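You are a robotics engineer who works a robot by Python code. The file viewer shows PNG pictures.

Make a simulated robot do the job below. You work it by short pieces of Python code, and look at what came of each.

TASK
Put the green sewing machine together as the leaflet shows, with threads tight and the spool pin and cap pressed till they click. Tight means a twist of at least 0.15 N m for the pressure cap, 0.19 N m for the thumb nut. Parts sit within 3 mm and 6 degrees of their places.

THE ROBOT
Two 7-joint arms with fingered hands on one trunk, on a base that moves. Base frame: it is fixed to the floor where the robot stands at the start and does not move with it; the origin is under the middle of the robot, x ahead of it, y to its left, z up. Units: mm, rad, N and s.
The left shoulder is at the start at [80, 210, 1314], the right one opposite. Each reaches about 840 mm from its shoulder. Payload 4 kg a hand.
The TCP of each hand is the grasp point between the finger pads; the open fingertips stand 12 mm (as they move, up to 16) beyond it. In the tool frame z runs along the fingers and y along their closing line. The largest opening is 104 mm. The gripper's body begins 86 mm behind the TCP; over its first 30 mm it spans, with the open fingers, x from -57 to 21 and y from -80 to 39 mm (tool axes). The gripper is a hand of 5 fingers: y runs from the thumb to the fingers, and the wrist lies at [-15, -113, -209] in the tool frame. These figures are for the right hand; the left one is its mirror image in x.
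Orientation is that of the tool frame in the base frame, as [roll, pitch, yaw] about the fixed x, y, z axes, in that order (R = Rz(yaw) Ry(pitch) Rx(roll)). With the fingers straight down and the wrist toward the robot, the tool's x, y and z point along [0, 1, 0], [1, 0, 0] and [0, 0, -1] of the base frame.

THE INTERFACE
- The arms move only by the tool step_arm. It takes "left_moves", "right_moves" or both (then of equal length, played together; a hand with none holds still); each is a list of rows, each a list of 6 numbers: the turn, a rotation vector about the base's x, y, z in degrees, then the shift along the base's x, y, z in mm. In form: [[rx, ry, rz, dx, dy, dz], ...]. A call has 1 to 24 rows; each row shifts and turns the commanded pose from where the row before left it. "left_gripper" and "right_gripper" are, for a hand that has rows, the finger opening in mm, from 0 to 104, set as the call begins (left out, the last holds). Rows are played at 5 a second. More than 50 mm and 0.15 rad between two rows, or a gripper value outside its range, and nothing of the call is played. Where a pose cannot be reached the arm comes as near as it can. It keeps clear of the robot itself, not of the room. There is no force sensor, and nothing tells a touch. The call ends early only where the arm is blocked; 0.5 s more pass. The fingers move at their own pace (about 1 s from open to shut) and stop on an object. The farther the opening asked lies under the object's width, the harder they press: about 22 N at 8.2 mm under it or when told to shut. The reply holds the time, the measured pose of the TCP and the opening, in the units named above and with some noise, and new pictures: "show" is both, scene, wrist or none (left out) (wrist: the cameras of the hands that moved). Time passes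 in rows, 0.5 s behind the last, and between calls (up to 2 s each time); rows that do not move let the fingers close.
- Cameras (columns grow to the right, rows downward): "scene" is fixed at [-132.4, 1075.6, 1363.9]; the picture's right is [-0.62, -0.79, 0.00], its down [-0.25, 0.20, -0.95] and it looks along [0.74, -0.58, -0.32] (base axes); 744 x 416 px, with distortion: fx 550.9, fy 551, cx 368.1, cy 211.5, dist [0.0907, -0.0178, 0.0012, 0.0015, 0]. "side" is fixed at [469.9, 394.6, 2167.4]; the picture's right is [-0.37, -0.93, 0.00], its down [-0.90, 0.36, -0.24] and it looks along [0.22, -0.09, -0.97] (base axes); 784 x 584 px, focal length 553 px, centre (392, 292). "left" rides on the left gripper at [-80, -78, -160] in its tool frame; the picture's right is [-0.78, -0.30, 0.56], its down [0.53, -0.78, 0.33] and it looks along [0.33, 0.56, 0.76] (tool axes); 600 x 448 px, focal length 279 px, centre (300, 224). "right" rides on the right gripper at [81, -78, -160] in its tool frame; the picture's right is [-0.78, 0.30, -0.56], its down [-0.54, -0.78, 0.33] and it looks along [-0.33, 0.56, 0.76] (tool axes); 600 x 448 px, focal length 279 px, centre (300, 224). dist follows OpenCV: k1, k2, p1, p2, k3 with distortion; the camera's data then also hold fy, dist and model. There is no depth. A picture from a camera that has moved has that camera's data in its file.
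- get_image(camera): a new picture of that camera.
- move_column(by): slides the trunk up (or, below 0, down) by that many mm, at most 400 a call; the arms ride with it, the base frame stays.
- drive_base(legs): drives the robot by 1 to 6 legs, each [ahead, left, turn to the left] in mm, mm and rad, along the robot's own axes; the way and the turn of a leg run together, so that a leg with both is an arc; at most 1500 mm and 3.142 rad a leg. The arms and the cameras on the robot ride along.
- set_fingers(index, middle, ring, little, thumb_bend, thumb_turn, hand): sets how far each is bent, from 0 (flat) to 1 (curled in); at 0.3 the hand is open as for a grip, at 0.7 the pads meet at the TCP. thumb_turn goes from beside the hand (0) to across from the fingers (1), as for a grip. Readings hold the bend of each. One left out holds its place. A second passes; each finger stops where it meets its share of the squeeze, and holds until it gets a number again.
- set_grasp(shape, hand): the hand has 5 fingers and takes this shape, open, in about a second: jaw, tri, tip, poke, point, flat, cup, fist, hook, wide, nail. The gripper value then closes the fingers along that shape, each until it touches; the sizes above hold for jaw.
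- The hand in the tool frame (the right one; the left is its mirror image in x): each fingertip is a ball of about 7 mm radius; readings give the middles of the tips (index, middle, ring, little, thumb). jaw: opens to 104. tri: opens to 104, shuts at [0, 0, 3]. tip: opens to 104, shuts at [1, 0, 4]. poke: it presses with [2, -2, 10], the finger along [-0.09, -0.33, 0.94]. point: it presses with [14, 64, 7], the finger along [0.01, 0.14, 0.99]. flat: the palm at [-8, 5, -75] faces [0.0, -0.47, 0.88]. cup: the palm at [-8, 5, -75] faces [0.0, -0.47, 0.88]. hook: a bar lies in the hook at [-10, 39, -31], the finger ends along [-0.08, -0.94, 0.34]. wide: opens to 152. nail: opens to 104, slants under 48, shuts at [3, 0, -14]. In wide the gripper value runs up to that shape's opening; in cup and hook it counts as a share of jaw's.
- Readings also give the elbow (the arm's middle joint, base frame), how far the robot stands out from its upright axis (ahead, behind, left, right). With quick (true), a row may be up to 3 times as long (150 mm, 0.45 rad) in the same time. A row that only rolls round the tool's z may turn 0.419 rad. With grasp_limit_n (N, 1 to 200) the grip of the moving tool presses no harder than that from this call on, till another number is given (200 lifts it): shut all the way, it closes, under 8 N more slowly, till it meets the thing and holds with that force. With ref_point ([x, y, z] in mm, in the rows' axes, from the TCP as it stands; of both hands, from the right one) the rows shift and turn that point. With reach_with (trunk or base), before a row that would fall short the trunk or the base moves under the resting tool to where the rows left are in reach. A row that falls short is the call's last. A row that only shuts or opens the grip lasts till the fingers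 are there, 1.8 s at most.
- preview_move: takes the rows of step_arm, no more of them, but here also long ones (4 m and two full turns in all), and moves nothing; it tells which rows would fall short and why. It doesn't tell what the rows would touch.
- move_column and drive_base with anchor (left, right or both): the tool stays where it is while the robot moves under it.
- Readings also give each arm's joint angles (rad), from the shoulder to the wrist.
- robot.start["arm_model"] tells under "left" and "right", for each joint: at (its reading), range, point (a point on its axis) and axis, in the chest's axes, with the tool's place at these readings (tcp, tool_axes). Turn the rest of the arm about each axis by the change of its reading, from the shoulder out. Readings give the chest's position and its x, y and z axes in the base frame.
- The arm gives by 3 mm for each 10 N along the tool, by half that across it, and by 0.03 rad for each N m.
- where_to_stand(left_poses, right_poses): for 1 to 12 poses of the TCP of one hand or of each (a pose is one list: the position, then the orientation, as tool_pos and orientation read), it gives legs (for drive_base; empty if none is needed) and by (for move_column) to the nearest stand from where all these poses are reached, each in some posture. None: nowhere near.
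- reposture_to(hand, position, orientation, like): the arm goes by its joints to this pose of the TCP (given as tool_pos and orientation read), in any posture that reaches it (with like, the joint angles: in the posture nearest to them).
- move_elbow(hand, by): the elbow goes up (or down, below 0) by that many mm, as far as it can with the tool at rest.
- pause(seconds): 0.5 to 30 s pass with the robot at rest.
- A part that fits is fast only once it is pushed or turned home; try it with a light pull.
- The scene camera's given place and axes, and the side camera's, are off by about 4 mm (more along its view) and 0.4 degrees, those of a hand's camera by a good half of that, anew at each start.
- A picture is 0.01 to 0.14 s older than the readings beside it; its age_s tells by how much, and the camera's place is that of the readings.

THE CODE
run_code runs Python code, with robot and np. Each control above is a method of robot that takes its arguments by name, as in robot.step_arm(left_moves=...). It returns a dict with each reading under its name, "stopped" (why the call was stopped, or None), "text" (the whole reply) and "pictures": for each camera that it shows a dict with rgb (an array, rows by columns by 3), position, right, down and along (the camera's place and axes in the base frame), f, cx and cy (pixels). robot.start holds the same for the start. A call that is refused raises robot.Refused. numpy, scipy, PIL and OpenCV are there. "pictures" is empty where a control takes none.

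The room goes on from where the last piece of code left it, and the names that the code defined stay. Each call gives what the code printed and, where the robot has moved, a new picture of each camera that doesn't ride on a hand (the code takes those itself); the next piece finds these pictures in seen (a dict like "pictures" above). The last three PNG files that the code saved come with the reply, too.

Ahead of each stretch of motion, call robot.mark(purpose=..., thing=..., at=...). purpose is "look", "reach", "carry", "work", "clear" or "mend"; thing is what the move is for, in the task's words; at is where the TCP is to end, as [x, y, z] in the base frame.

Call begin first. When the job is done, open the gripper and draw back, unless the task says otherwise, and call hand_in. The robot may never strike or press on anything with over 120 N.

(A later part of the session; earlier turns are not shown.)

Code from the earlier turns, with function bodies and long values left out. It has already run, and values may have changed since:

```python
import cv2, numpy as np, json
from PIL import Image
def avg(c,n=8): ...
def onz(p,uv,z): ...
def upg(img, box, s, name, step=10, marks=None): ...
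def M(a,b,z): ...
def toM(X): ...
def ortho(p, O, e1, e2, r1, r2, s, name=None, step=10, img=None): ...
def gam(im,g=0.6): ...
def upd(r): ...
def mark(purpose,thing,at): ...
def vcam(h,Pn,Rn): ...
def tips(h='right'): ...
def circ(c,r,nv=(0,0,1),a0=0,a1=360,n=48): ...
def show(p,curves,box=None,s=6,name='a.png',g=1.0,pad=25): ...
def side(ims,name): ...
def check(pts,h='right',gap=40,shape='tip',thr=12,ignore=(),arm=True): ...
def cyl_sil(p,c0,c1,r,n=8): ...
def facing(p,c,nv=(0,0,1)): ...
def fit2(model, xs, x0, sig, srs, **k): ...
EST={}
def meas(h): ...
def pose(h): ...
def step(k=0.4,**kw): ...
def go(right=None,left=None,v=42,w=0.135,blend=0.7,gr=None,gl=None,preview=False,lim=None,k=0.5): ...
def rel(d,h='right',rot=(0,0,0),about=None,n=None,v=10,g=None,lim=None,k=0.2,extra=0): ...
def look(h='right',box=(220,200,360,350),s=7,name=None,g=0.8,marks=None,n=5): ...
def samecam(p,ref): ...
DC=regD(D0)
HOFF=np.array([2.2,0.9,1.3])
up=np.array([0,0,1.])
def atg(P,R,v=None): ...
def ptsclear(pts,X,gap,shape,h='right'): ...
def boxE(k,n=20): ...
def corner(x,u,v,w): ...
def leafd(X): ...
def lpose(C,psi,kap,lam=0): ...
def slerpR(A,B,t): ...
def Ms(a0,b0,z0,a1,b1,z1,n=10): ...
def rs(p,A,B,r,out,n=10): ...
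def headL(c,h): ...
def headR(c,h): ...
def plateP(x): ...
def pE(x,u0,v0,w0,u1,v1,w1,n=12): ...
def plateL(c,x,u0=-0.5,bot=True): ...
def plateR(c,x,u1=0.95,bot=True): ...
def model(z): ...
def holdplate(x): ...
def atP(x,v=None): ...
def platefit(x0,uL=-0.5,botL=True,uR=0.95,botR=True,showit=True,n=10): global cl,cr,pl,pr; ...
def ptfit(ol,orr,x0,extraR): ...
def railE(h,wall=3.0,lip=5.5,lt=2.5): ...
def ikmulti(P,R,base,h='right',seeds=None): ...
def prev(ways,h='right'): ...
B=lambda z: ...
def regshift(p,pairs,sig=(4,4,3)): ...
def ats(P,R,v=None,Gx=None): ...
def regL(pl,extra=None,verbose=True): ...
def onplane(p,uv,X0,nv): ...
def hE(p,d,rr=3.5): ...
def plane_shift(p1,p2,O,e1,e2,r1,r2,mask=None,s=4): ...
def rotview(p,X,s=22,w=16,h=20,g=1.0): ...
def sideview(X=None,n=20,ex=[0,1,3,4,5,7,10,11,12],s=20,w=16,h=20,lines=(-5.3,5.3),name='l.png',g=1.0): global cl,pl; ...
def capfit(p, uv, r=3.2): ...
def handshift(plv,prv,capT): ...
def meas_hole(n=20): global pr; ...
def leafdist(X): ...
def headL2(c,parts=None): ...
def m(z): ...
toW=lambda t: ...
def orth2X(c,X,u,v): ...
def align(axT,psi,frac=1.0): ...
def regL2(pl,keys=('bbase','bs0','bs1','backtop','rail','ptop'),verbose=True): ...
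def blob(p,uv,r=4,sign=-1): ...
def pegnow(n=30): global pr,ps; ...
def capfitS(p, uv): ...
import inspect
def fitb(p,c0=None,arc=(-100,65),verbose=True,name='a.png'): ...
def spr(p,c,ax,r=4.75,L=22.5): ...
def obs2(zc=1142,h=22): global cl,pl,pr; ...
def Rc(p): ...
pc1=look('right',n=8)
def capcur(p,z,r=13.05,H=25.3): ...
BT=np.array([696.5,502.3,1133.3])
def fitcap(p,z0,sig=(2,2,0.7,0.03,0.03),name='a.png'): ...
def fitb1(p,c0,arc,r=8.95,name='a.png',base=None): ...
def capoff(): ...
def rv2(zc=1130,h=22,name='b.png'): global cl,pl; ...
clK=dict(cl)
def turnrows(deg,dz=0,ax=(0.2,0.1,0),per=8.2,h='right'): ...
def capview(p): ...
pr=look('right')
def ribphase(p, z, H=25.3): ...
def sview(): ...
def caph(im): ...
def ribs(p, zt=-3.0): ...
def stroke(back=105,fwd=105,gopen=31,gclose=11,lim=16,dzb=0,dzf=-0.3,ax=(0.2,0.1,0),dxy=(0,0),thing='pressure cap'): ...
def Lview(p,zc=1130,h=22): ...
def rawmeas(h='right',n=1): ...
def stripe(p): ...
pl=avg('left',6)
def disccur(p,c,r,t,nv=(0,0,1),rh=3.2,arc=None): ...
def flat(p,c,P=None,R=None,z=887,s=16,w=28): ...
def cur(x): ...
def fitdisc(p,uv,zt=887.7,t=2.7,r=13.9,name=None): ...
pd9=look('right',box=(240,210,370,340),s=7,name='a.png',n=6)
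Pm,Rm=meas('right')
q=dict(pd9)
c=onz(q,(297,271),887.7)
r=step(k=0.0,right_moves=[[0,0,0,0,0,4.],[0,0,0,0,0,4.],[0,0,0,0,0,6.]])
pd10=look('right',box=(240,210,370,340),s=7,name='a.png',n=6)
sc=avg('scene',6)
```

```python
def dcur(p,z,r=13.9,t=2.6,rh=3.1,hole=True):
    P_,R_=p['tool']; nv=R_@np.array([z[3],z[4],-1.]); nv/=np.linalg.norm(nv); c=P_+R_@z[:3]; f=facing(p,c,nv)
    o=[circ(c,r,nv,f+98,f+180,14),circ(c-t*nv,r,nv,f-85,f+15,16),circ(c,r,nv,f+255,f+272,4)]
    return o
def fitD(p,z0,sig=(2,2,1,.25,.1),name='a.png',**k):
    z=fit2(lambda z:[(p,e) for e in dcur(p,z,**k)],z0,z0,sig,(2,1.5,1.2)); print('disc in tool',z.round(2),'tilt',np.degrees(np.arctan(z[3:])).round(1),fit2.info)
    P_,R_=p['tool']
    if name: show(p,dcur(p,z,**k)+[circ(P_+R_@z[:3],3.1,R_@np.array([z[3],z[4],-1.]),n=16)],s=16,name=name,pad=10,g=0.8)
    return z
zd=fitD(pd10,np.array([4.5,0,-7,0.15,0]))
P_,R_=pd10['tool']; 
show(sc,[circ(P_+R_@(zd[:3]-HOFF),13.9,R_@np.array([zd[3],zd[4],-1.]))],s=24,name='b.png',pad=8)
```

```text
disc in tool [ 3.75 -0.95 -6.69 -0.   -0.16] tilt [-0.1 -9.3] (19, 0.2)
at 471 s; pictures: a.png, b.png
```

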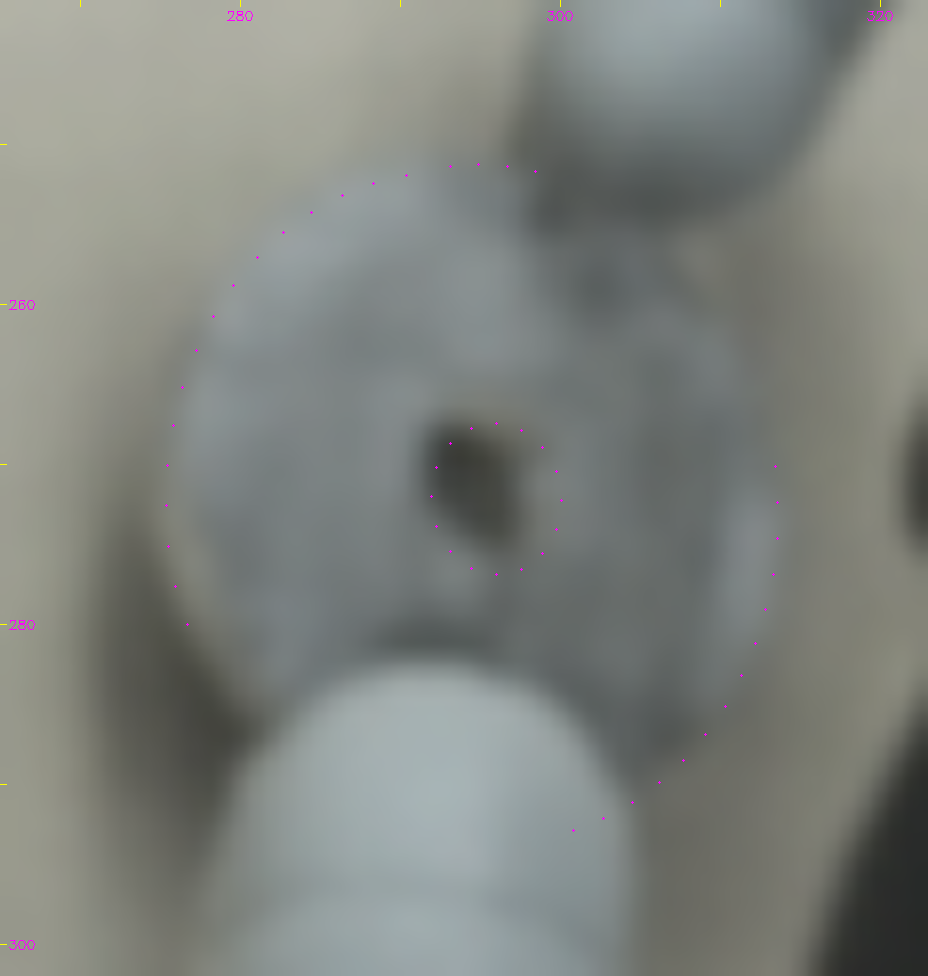

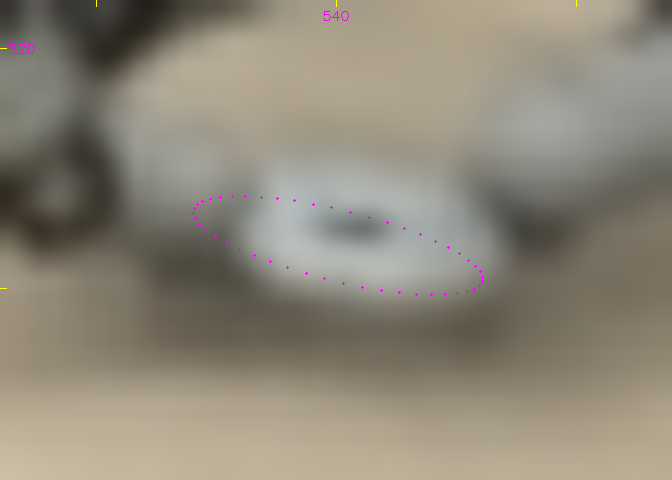

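```python
pd11=look('right',n=6)
r=upd(robot.pause(seconds=1.0)); print(r['clock'],r['right_finger_gap'],tips('right')[[0,4]])
pd12=look('right',n=6)
side([upg(gam(p['rgb'],0.8),(268,240,322,300),10,None) for p in (pd10,pd11,pd12)],'a.png')
sc=avg('scene',6); upg(sc['rgb'],(500,185,590,245),12,'b.png',step=0);
```

```text
471.9 21.5 [[  3.1  17.5 -14.3]
 [  2.2 -20.2 -14.4]]
at 472 s; pictures: scene, side, a.png, b.png
```

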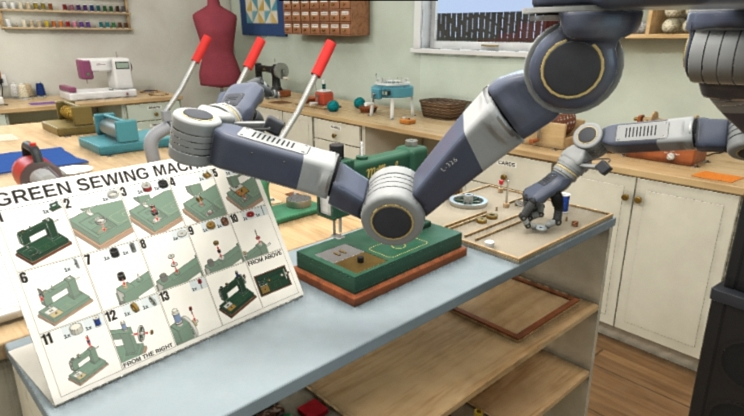

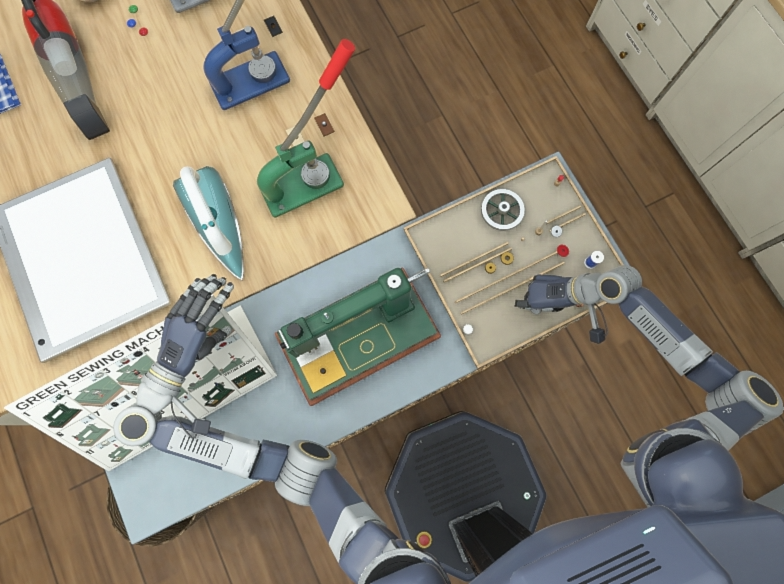

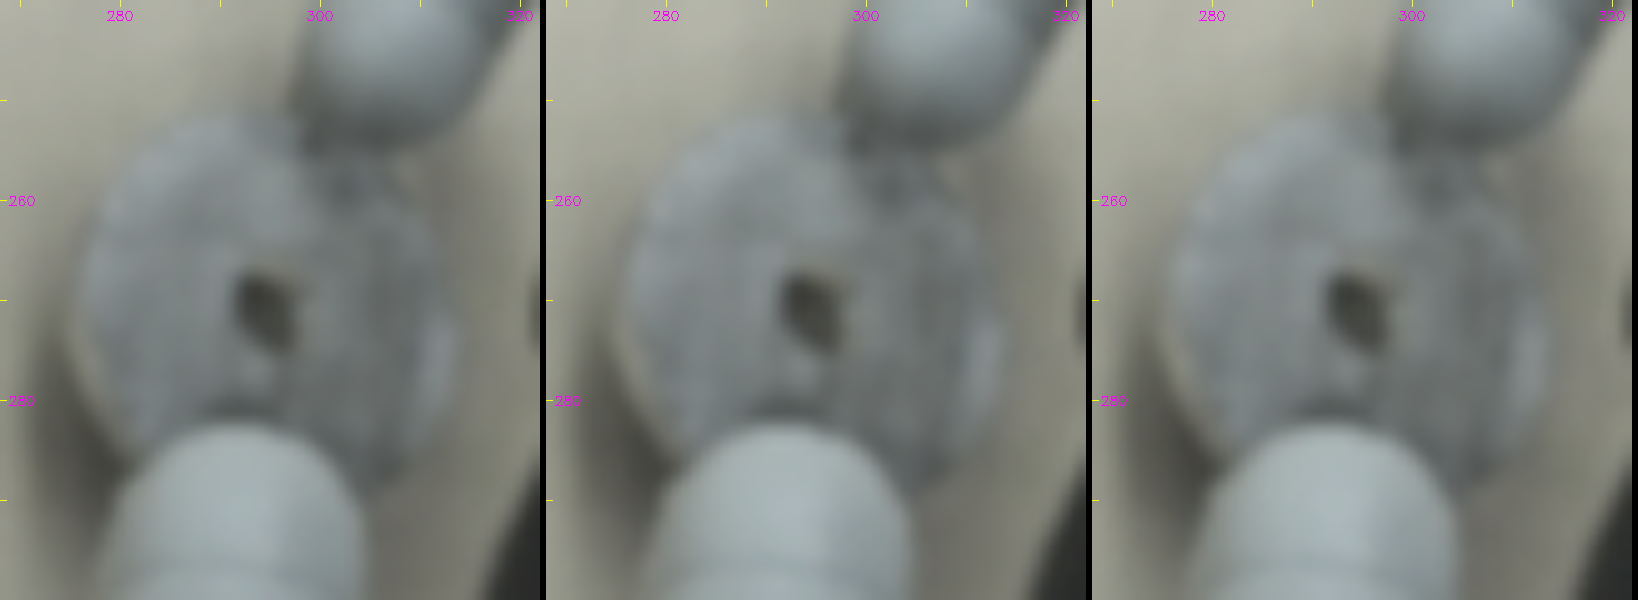

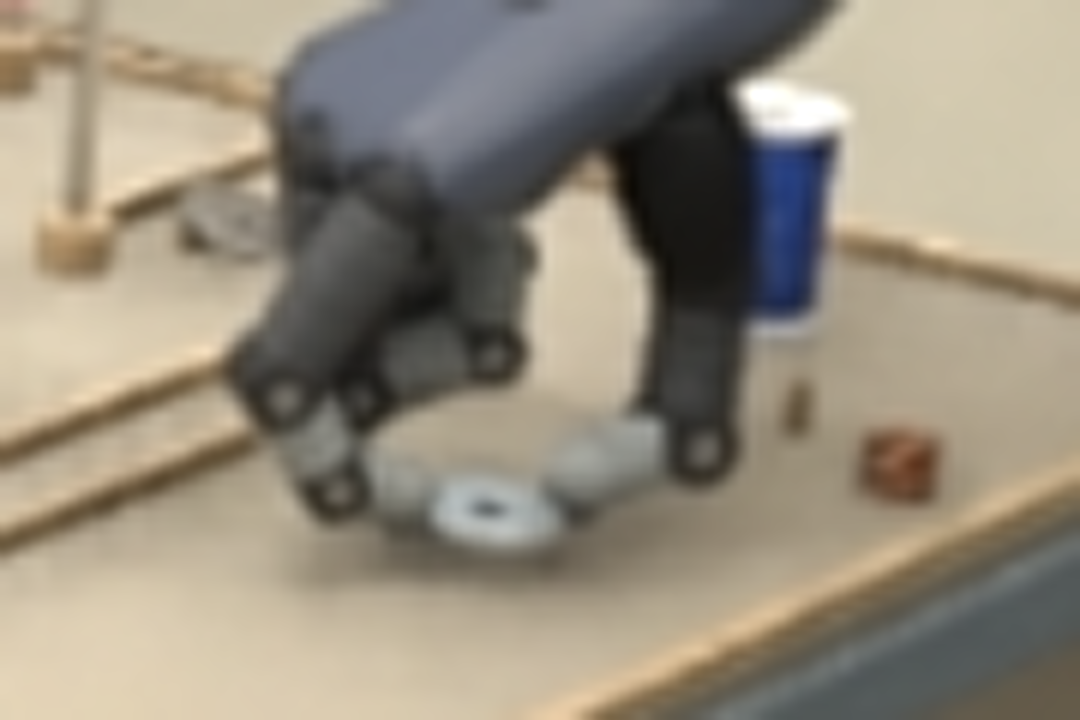

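```python
SM=M(118.2,104.5,1144.8); ST_true=BT+(SM-B(1133.3)); print(ST_true)
nD=np.array([0.13,0,-1.]); nD/=np.linalg.norm(nD); GD=np.array([2.5,-1.2,-5.0])
EST['right']=(meas('right')[0]*0.5+EST['right'][0]*0.5,EST['right'][1]); P0,R0=pose('right')
Rst=align(nD,10)
ways=[(P0+30*up,R0,15),(np.array([605,60,1040.]),align(nD,48,0.4),34),(M(260,45,1165),align(nD,28,0.8),34),(M(150,90,1178),align(nD,14),30),ats(ST_true+14*up,Rst,15,GD)]
pts=go(right=ways,preview=True,blend=1.0); check(pts['right'],'right',gap=22,shape='nail',thr=20)
print(np.round([toM(p_[0]) for p_ in pts['right']]))
```

```text
[ 704.263  437.564 1144.8  ]
23 every row is in reach
right 
clear 23 ikerr 0.0 {'index/table': (np.float64(19.1), 0), 'thumb/table': (np.float64(19.6), 0), 'index/stud': (np.float64(18.0), 22), 'thumb/stud': (np.float64(17.5), 22)} [-0.18  1.58 -1.42  1.16  0.97 -1.36  1.24]
[[ 557.  -57.  895.]
 [ 557.  -57.  906.]
 [ 552.  -56.  924.]
 [ 540.  -53.  948.]
 [ 522.  -49.  977.]
 [ 505.  -45. 1005.]
 [ 486.  -40. 1031.]
 [ 462.  -31. 1052.]
 [ 434.  -21. 1068.]
 [ 406.  -10. 1083.]
 [ 378.    0. 1099.]
 [ 351.   11. 1114.]
 [ 323.   21. 1130.]
 [ 295.   32. 1145.]
 [ 267.   42. 1159.]
 [ 240.   53. 1167.]
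 [ 212.   64. 1171.]
 [ 185.   76. 1174.]
 [ 160.   86. 1175.]
 [ 143.   94. 1171.]
 [ 132.   99. 1162.]
 [ 125.  103. 1156.]
 [ 122.  105. 1154.]]
at 472 s; pictures: scene, side
```

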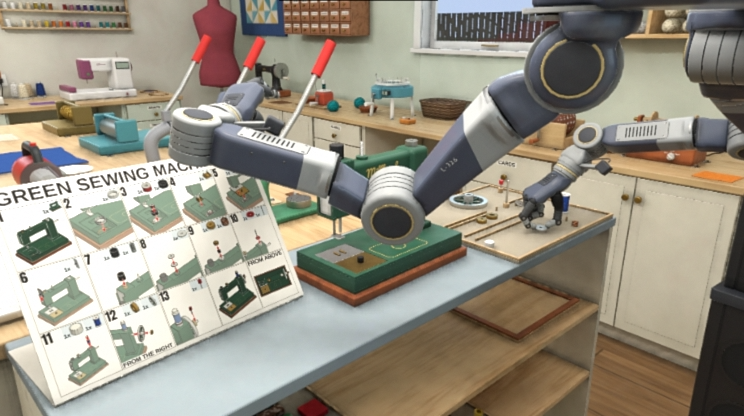

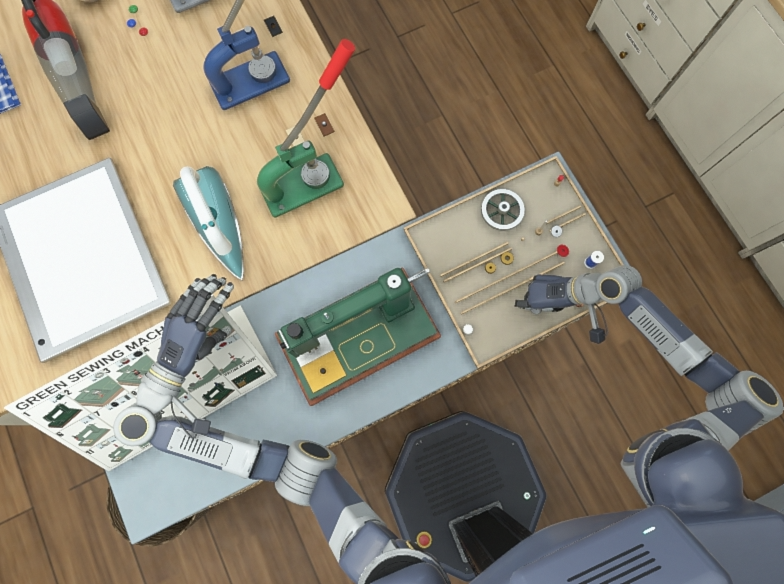

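```python
mark('carry','tension disc',ways[-1][0])
go(right=ways,blend=1.0)
def Sview(p,zc=1146,h=22,w=24,s=18,g=0.9,X=None):
    c=samecam(p,clK); c['rgb']=p['rgb']; c['f32']=p['f32']; X=SM if X is None else X
    return rotview(c,np.r_[X[:2],zc],s=s,w=w,h=h,g=g)
def obs3(zc=1146,h=22):
    global pr,pl
    pr=look('right',box=(240,220,350,330),s=8,name='a.png',n=6); pl=avg('left',6); Image.fromarray(Sview(pl,zc,h)).save('b.png')
obs3(); print(tips('right')[[0,4]])
```

```text
right n 23 at [ 705.3  436.1 1153. ] err [-0.4  0.2 -0.5] [ 0.13 -0.16  0.14] gap 21.3 q [-0.18  1.6  -1.42  1.18  0.97 -1.36  1.24] elb [ 554.   79. 1315.]
[[  2.8  16.7 -13.8]
 [  2.3 -20.9 -13.9]]
at 477 s; pictures: scene, side, a.png, b.png
```

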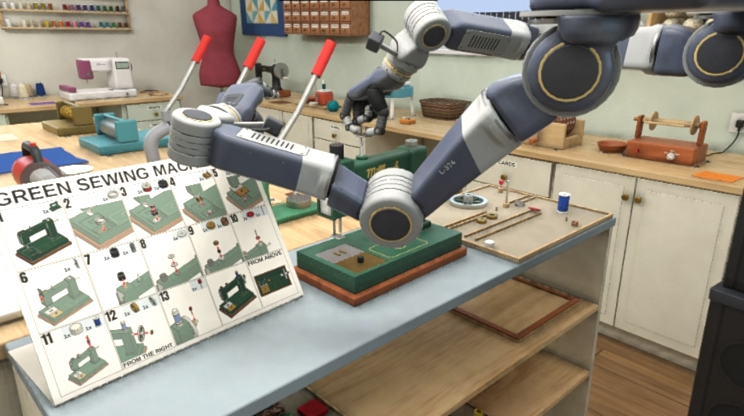

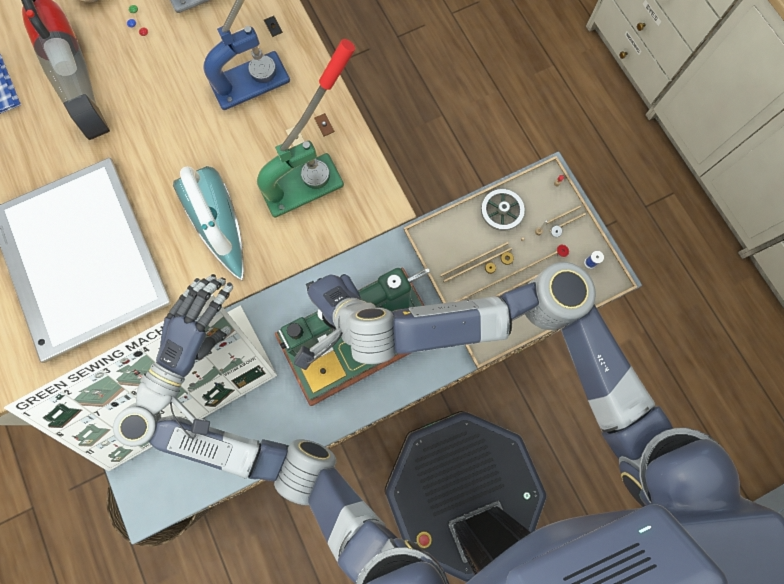

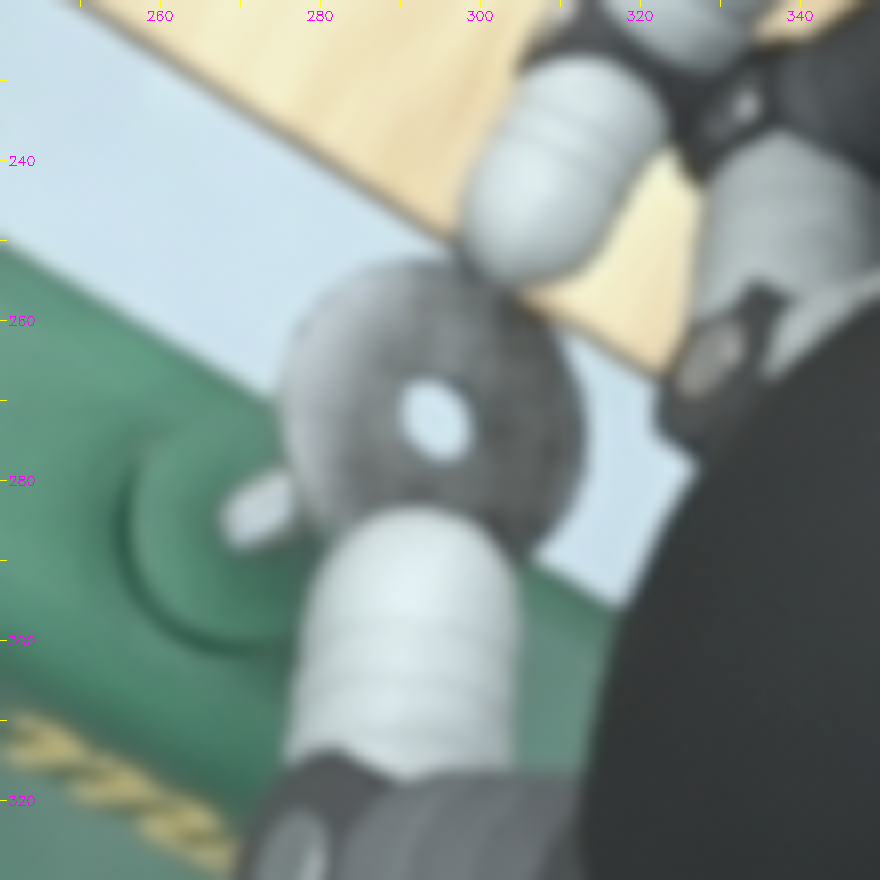

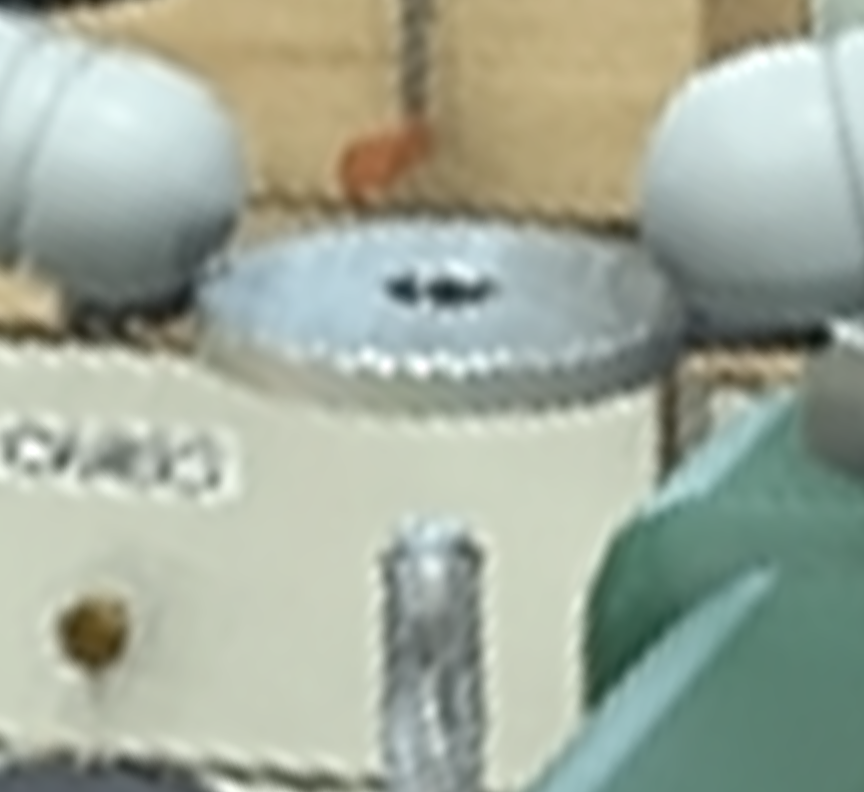

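```python
cl=samecam(pl,clK); cl['rgb']=pl['rgb']; cl['f32']=pl['f32']
def studL(c,x):  # x: lateral, ztop, zseat, r, rseat
    d=SM-c['position']; d[2]=0; d/=np.linalg.norm(d); e=np.cross(d,up); b=np.r_[(SM+x[0]*e)[:2],x[2]]; t=np.r_[b[:2],x[1]]; f=facing(c,b)
    return cyl_sil(c,b+17*up,t-1.5*up,x[3],8)+[circ(t,x[3]-0.3,(0,0,1),f+140,f+220,5),circ(b,x[3],(0,0,1),f-50,f+50,5),circ(b,x[4],(0,0,1),f-5,f+75,10)]
x0=[0,1144.8,1114,2.8,13]
xs=fit2(lambda x:[(cl,e) for e in studL(cl,x)],x0,x0,[1,1,1.5,.3,1],(2,1.5,1.2)); print(xs.round(2),fit2.info)
show(cl,studL(cl,xs),s=14,name='a.png',pad=12)
Image.fromarray(Sview(pl,1122,26,s=16)).save('b.png')
```

```text
[   0.03 1144.04 1113.69    2.82   12.16] (22, 0.14)
at 477 s; pictures: a.png, b.png
```

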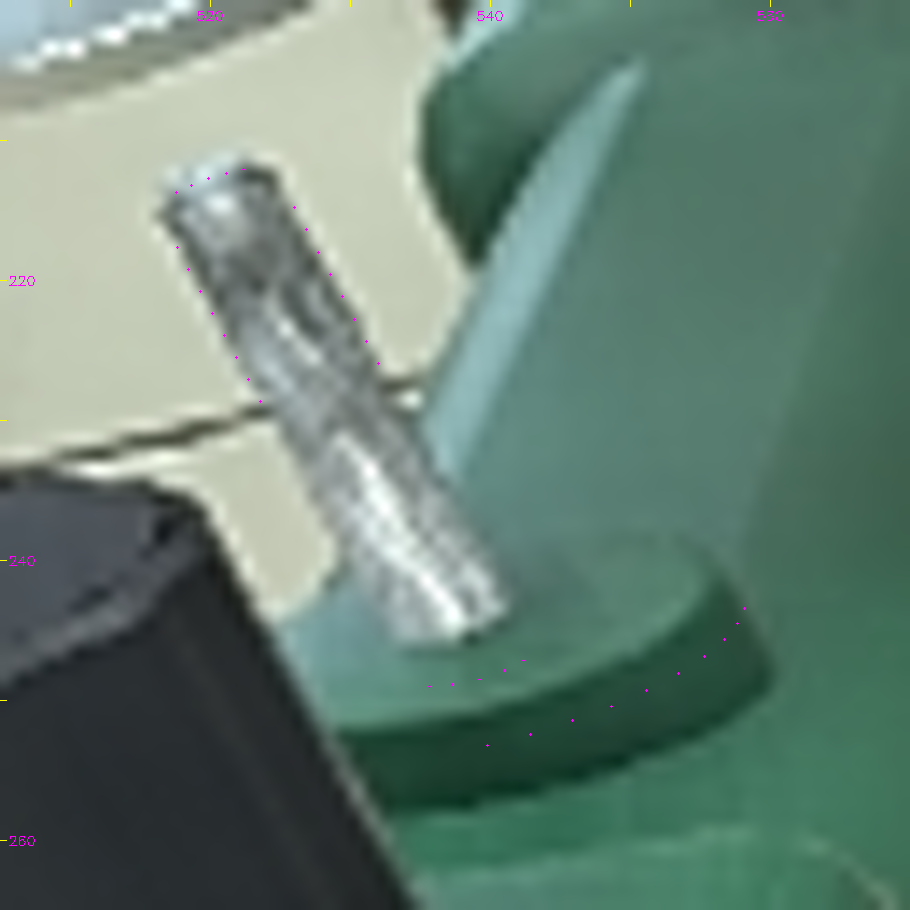

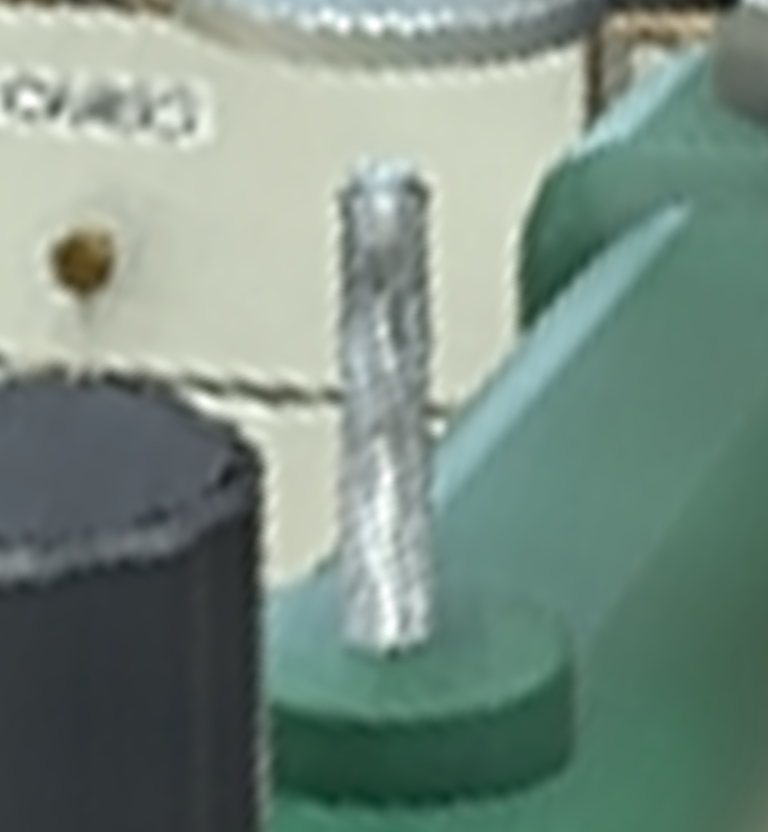

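```python
def studR(p,x,zs):
    b=np.r_[x[:2],zs]; f=facing(p,b)
    return [circ(b,11.7,(0,0,1),f-60,f+70,20),circ(b,2.8,(0,0,1),f-70,f+70,7)]+cyl_sil(p,b+1*up,b+9*up,2.8,4)
P_,R_=pr['tool']
hc=blob(pr,(294.6,272.3),r=7,sign=1); print(hc)
zdT=-6.0
dc=onplane(pr,hc,P_+R_@np.array([4.7,0,zdT]),up) if False else onz(pr,hc,(P_+R_@np.array([4.7,0,zdT]))[2]); print('disc',dc.round(2),(R_.T@(dc-P_)).round(2))
zs=dc[2]-41.2; b0=onz(pr,(271,284.6),zs)
x=fit2(lambda x:[(pr,e) for e in studR(pr,x,zs)],b0[:2],b0[:2],[2,2],(2,1.5,1.2)); print('stud',x.round(2),zs,fit2.info)
show(pr,studR(pr,x,zs)+[circ(np.r_[x,zs+29.3],2.8)],s=14,name='a.png',pad=12)
d=SM-cl['position']; d[2]=0; d/=np.linalg.norm(d); eS=np.cross(d,up); dS=d
off=dc-np.r_[x,dc[2]]; print('offset',off.round(2),'lateral',(off@eS).round(2),'depth',(off@dS).round(2))
```

```text
[294.348 272.497]
disc [ 703.45  439.42 1159.81] [ 4.5  -1.48 -6.03]
stud [704.06 440.3 ] 1118.6144096392206 (35, 0.38)
offset [-0.62 -0.88  0.  ] lateral 0.92 depth 0.56
at 477 s; pictures: a.png
```

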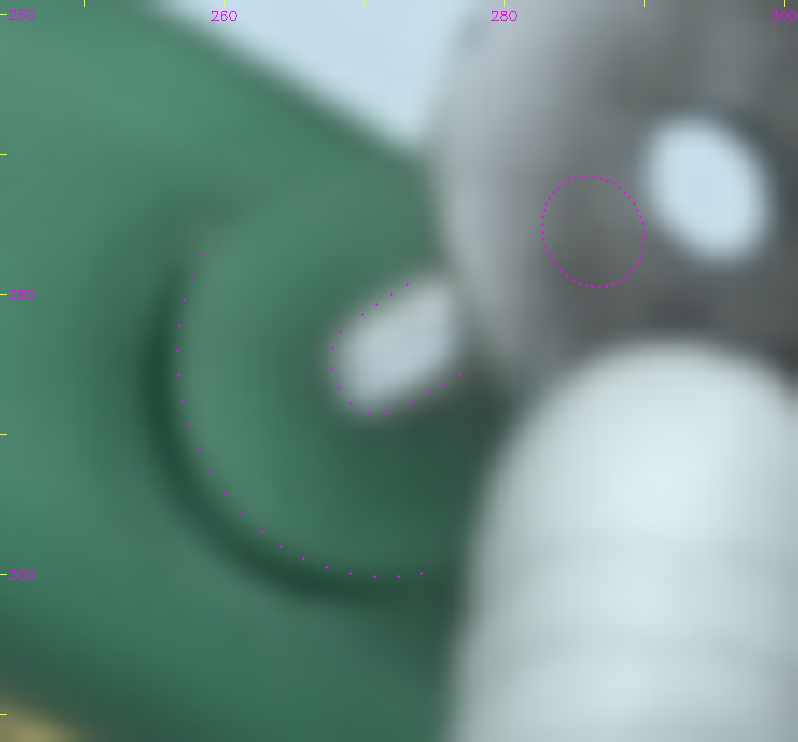

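```python
prS=pr; xS=x.copy(); zsS=zs
rel(-0.55*eS-0.5*dS-9.0*up,n=2,k=0.2)
obs3(1140,16)
def soff(dz):
    P_,R_=pr['tool']; dc=P_+R_@dT_; zs=dc[2]-dz
    x=fit2(lambda x:[(pr,e) for e in studR(pr,x,zs)[:1]],xS,xS,[2,2],(2,1.5,1.2))
    off=dc-np.r_[x,dc[2]]; print('stud',x.round(2),fit2.info,'lateral',(off@eS).round(2),'depth',(off@dS).round(2)); return off
dT_=np.array([4.5,-1.48,-6.03])
soff(32.2)
```

```text
est [ 705.7  436.8 1144.2] dev [-0.6  0.6 -0.1] [-0.06 -0.03  0.  ] gap 21.3
stud [703.67 440.47] (17, 0.2) lateral 0.16 depth 0.21
at 479 s; pictures: scene, side, a.png, b.png
```

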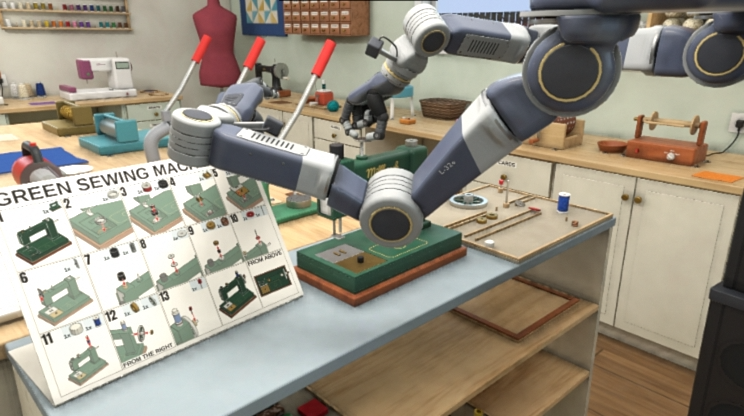

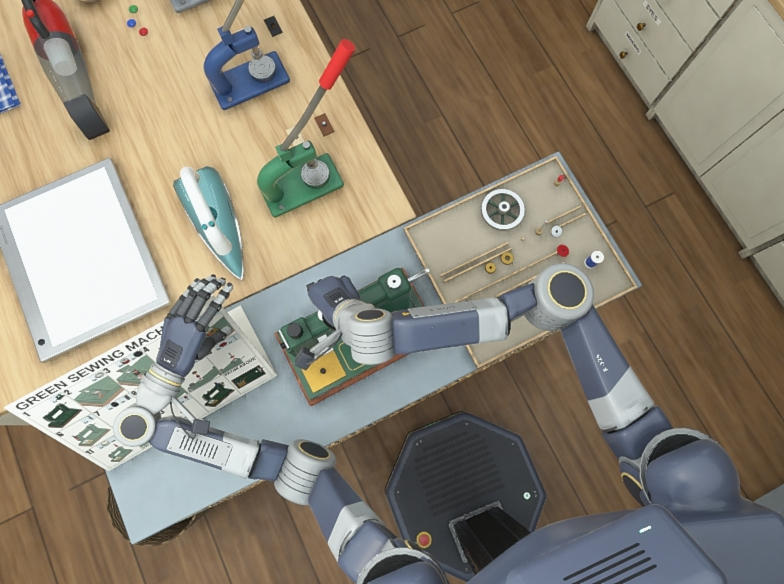

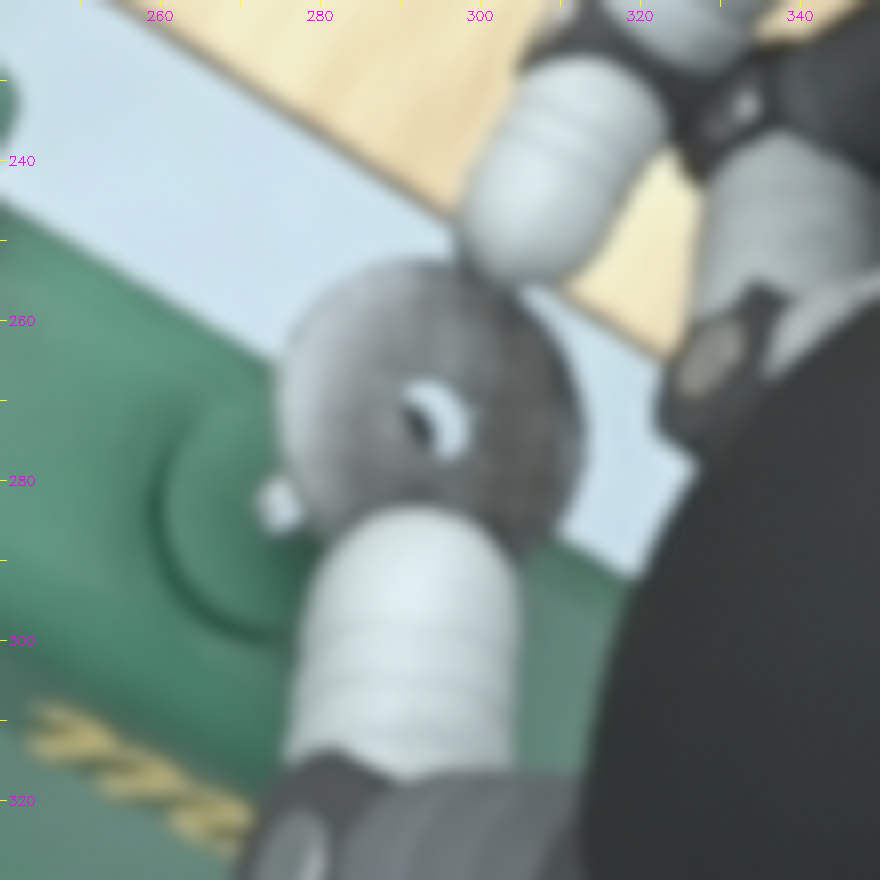

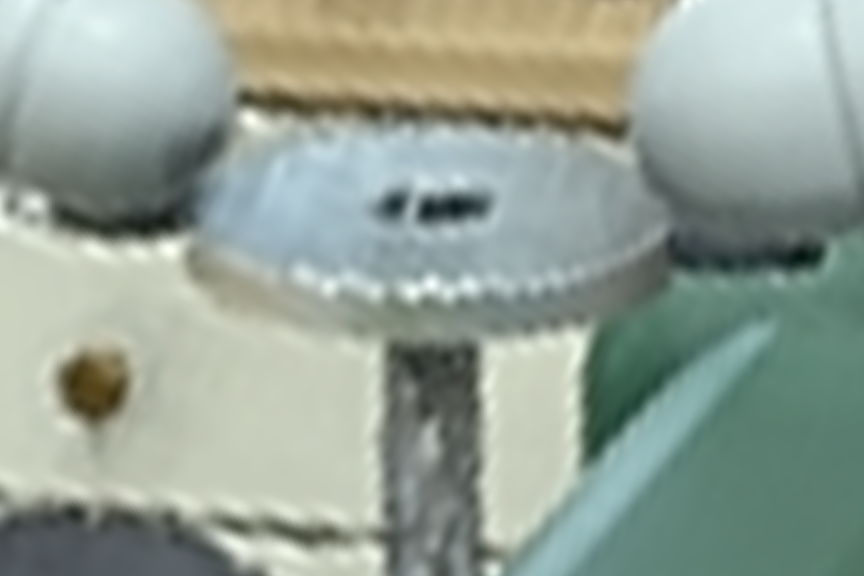

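```python
r=step(k=0.1,right_moves=[[0,0,0,*map(float,-0.75*dS-0.5*up)],[0,0,0,0,0,-1.7],[0,0,0,0,0,-1.8]]); print(step.dev.round(1),r['right_finger_gap'])
obs3(1140,16)
```

```text
[0.  0.3 0.8] 21.3
at 480 s; pictures: scene, side, a.png, b.png
```

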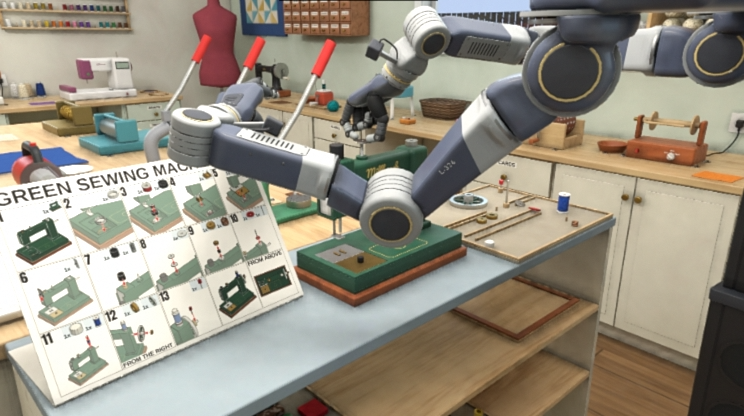

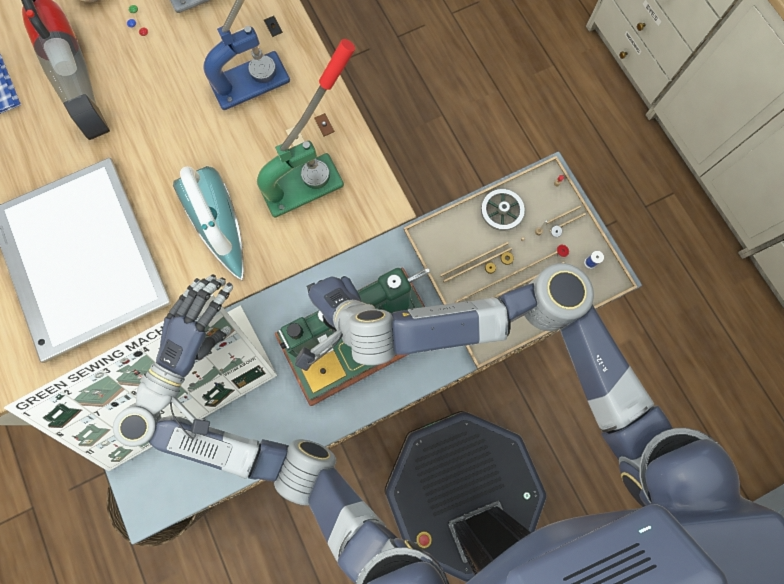

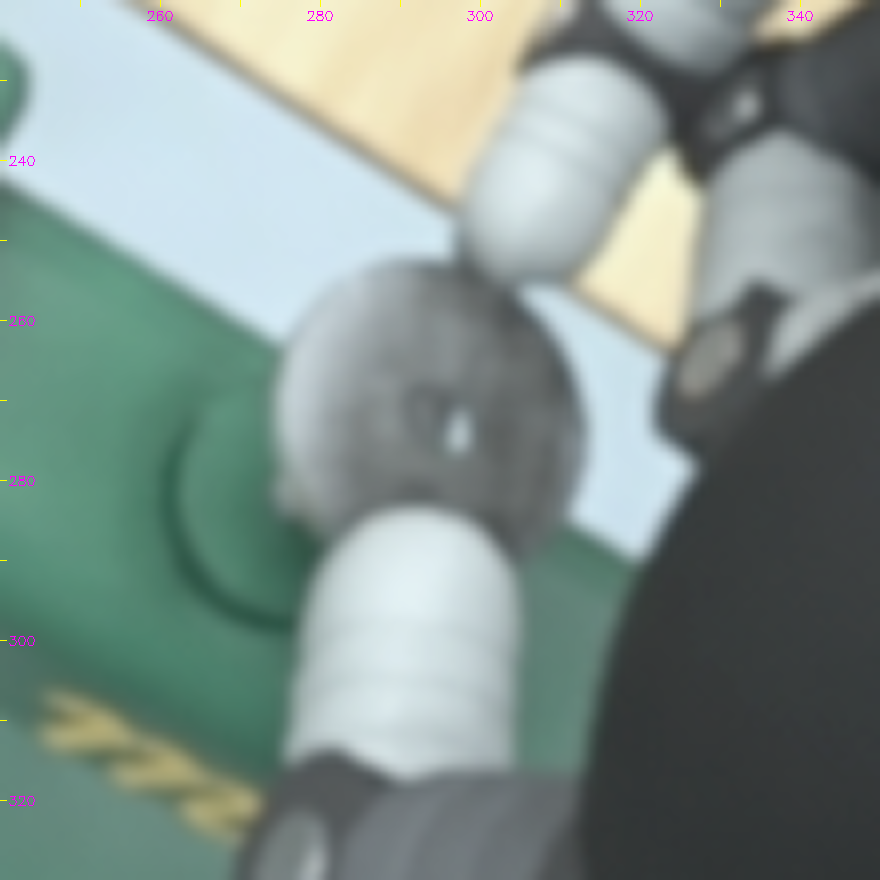

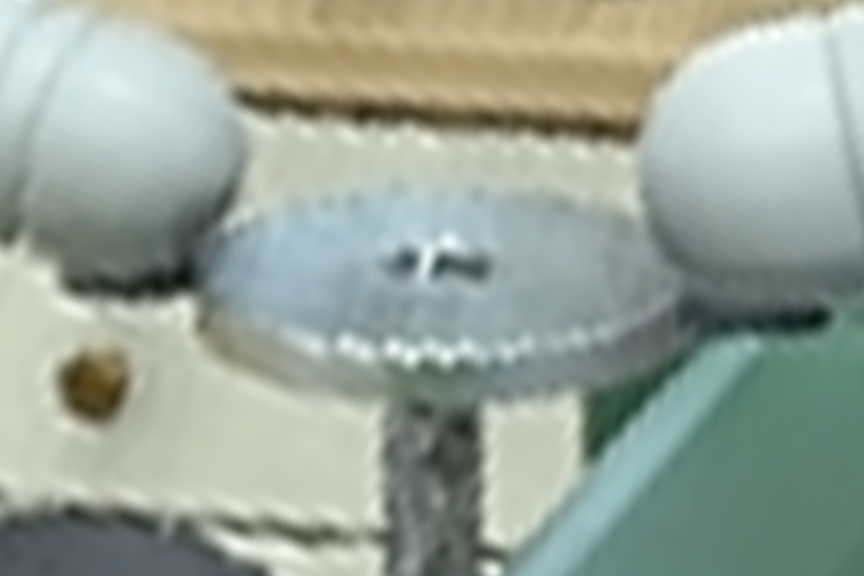

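```python
mark('carry','tension disc',pose('right')[0]-26.5*up)
e=-0.35*eS-0.3*dS
r=step(k=0.1,right_moves=[[0,0,0,*map(float,e-3*up)]]+[[0,0,0,0,0,-6.5]]*3+[[0,0,0,0,0,-4.]]); print(step.dev.round(1),r['right_finger_gap'])
obs3(1122,22)
```

```text
[ 1.2 -0.7 -0.4] 21.3
at 481 s; pictures: scene, side, a.png, b.png
```

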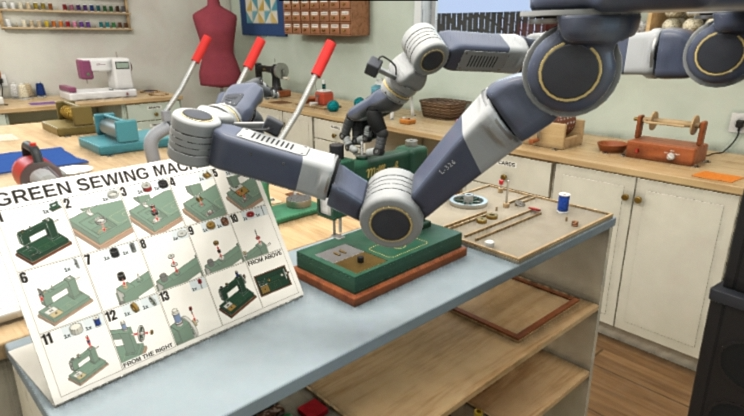

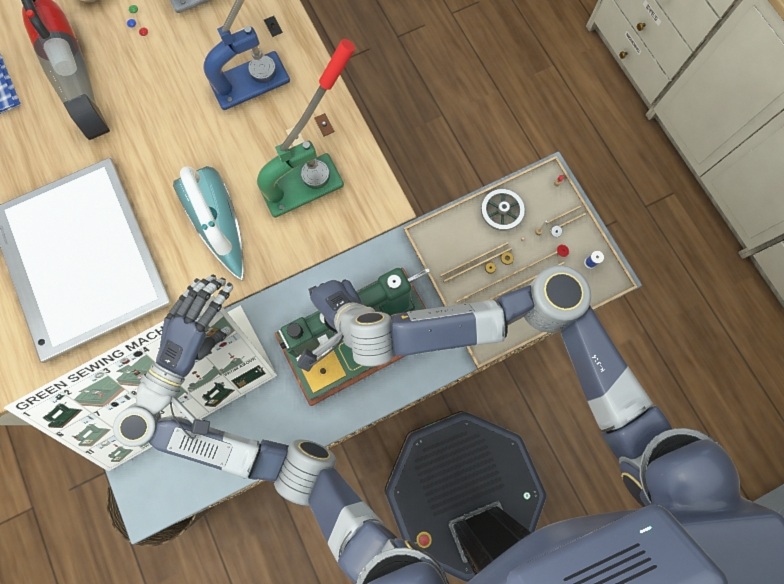

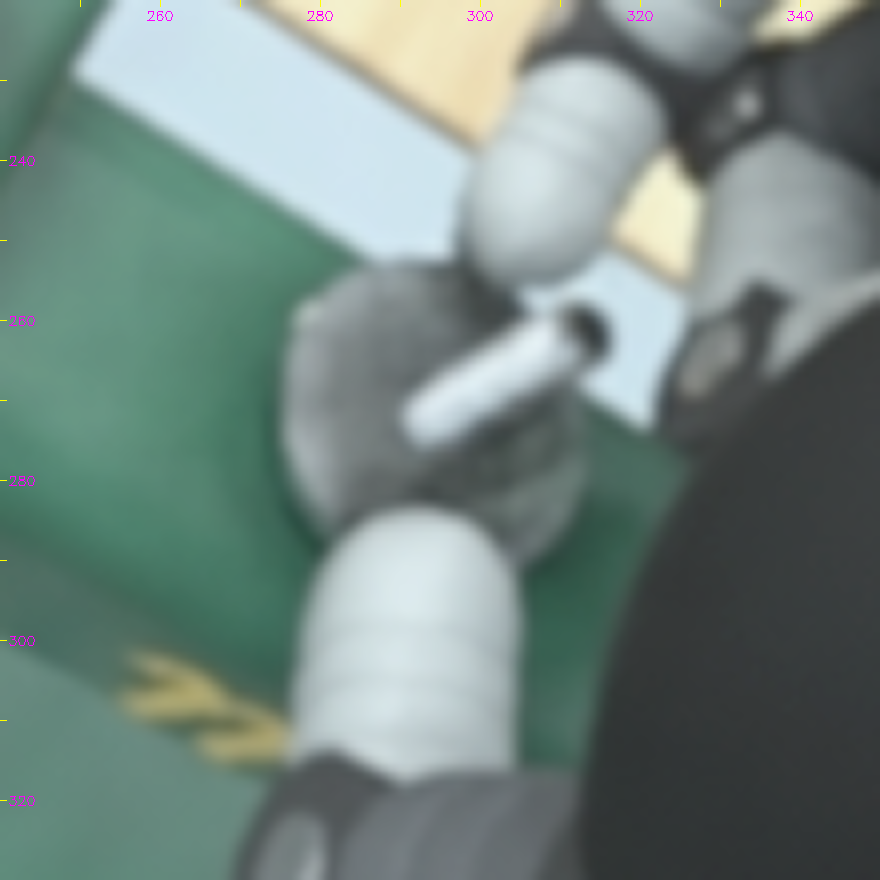

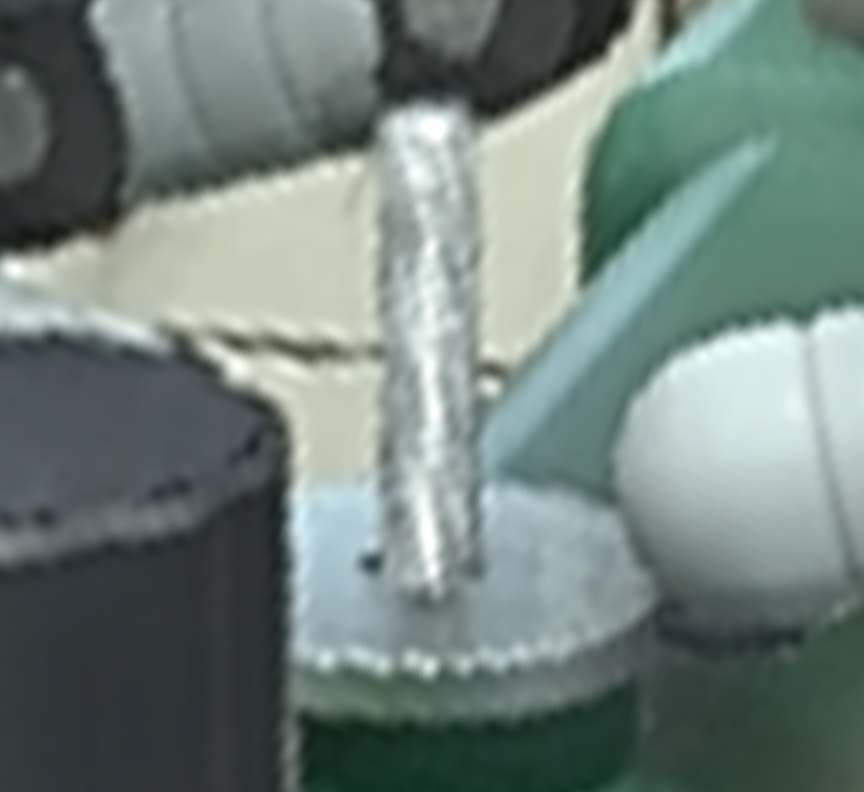

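```python
pl0=avg('left',8); c=samecam(pl0,clK); c['rgb']=pl0['rgb']; c['f32']=pl0['f32']
P_,R_=pose('right'); print(tips('right'))
Oc=np.r_[SM[:2],1117.2]
Image.fromarray(gam(ortho(c,Oc,-R_[:,1],-R_[:,2],(-75,75),(-20,60),10),0.8)).save('a.png')
Image.fromarray(gam(ortho(pc1,np.array([740,-130,887.]),np.array([0,-1.,0]),np.array([1.,0,0]),(-100,100),(-75,75),6),0.9)).save('b.png')
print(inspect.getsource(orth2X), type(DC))
ov=avg('side',8); o=dict(DC); o['rgb']=ov['rgb']
Image.fromarray(gam(ortho(o,np.array([740,-130,887.]),np.array([0,-1.,0]),np.array([1.,0,0]),(-150,110),(-110,100),5),0.9)).save('c.png')
```

```text
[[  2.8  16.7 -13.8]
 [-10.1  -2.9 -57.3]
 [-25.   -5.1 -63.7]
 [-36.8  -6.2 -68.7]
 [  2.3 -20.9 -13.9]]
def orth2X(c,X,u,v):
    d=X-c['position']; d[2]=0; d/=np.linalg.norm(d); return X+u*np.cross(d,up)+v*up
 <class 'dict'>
at 481 s; pictures: a.png, b.png, c.png
```

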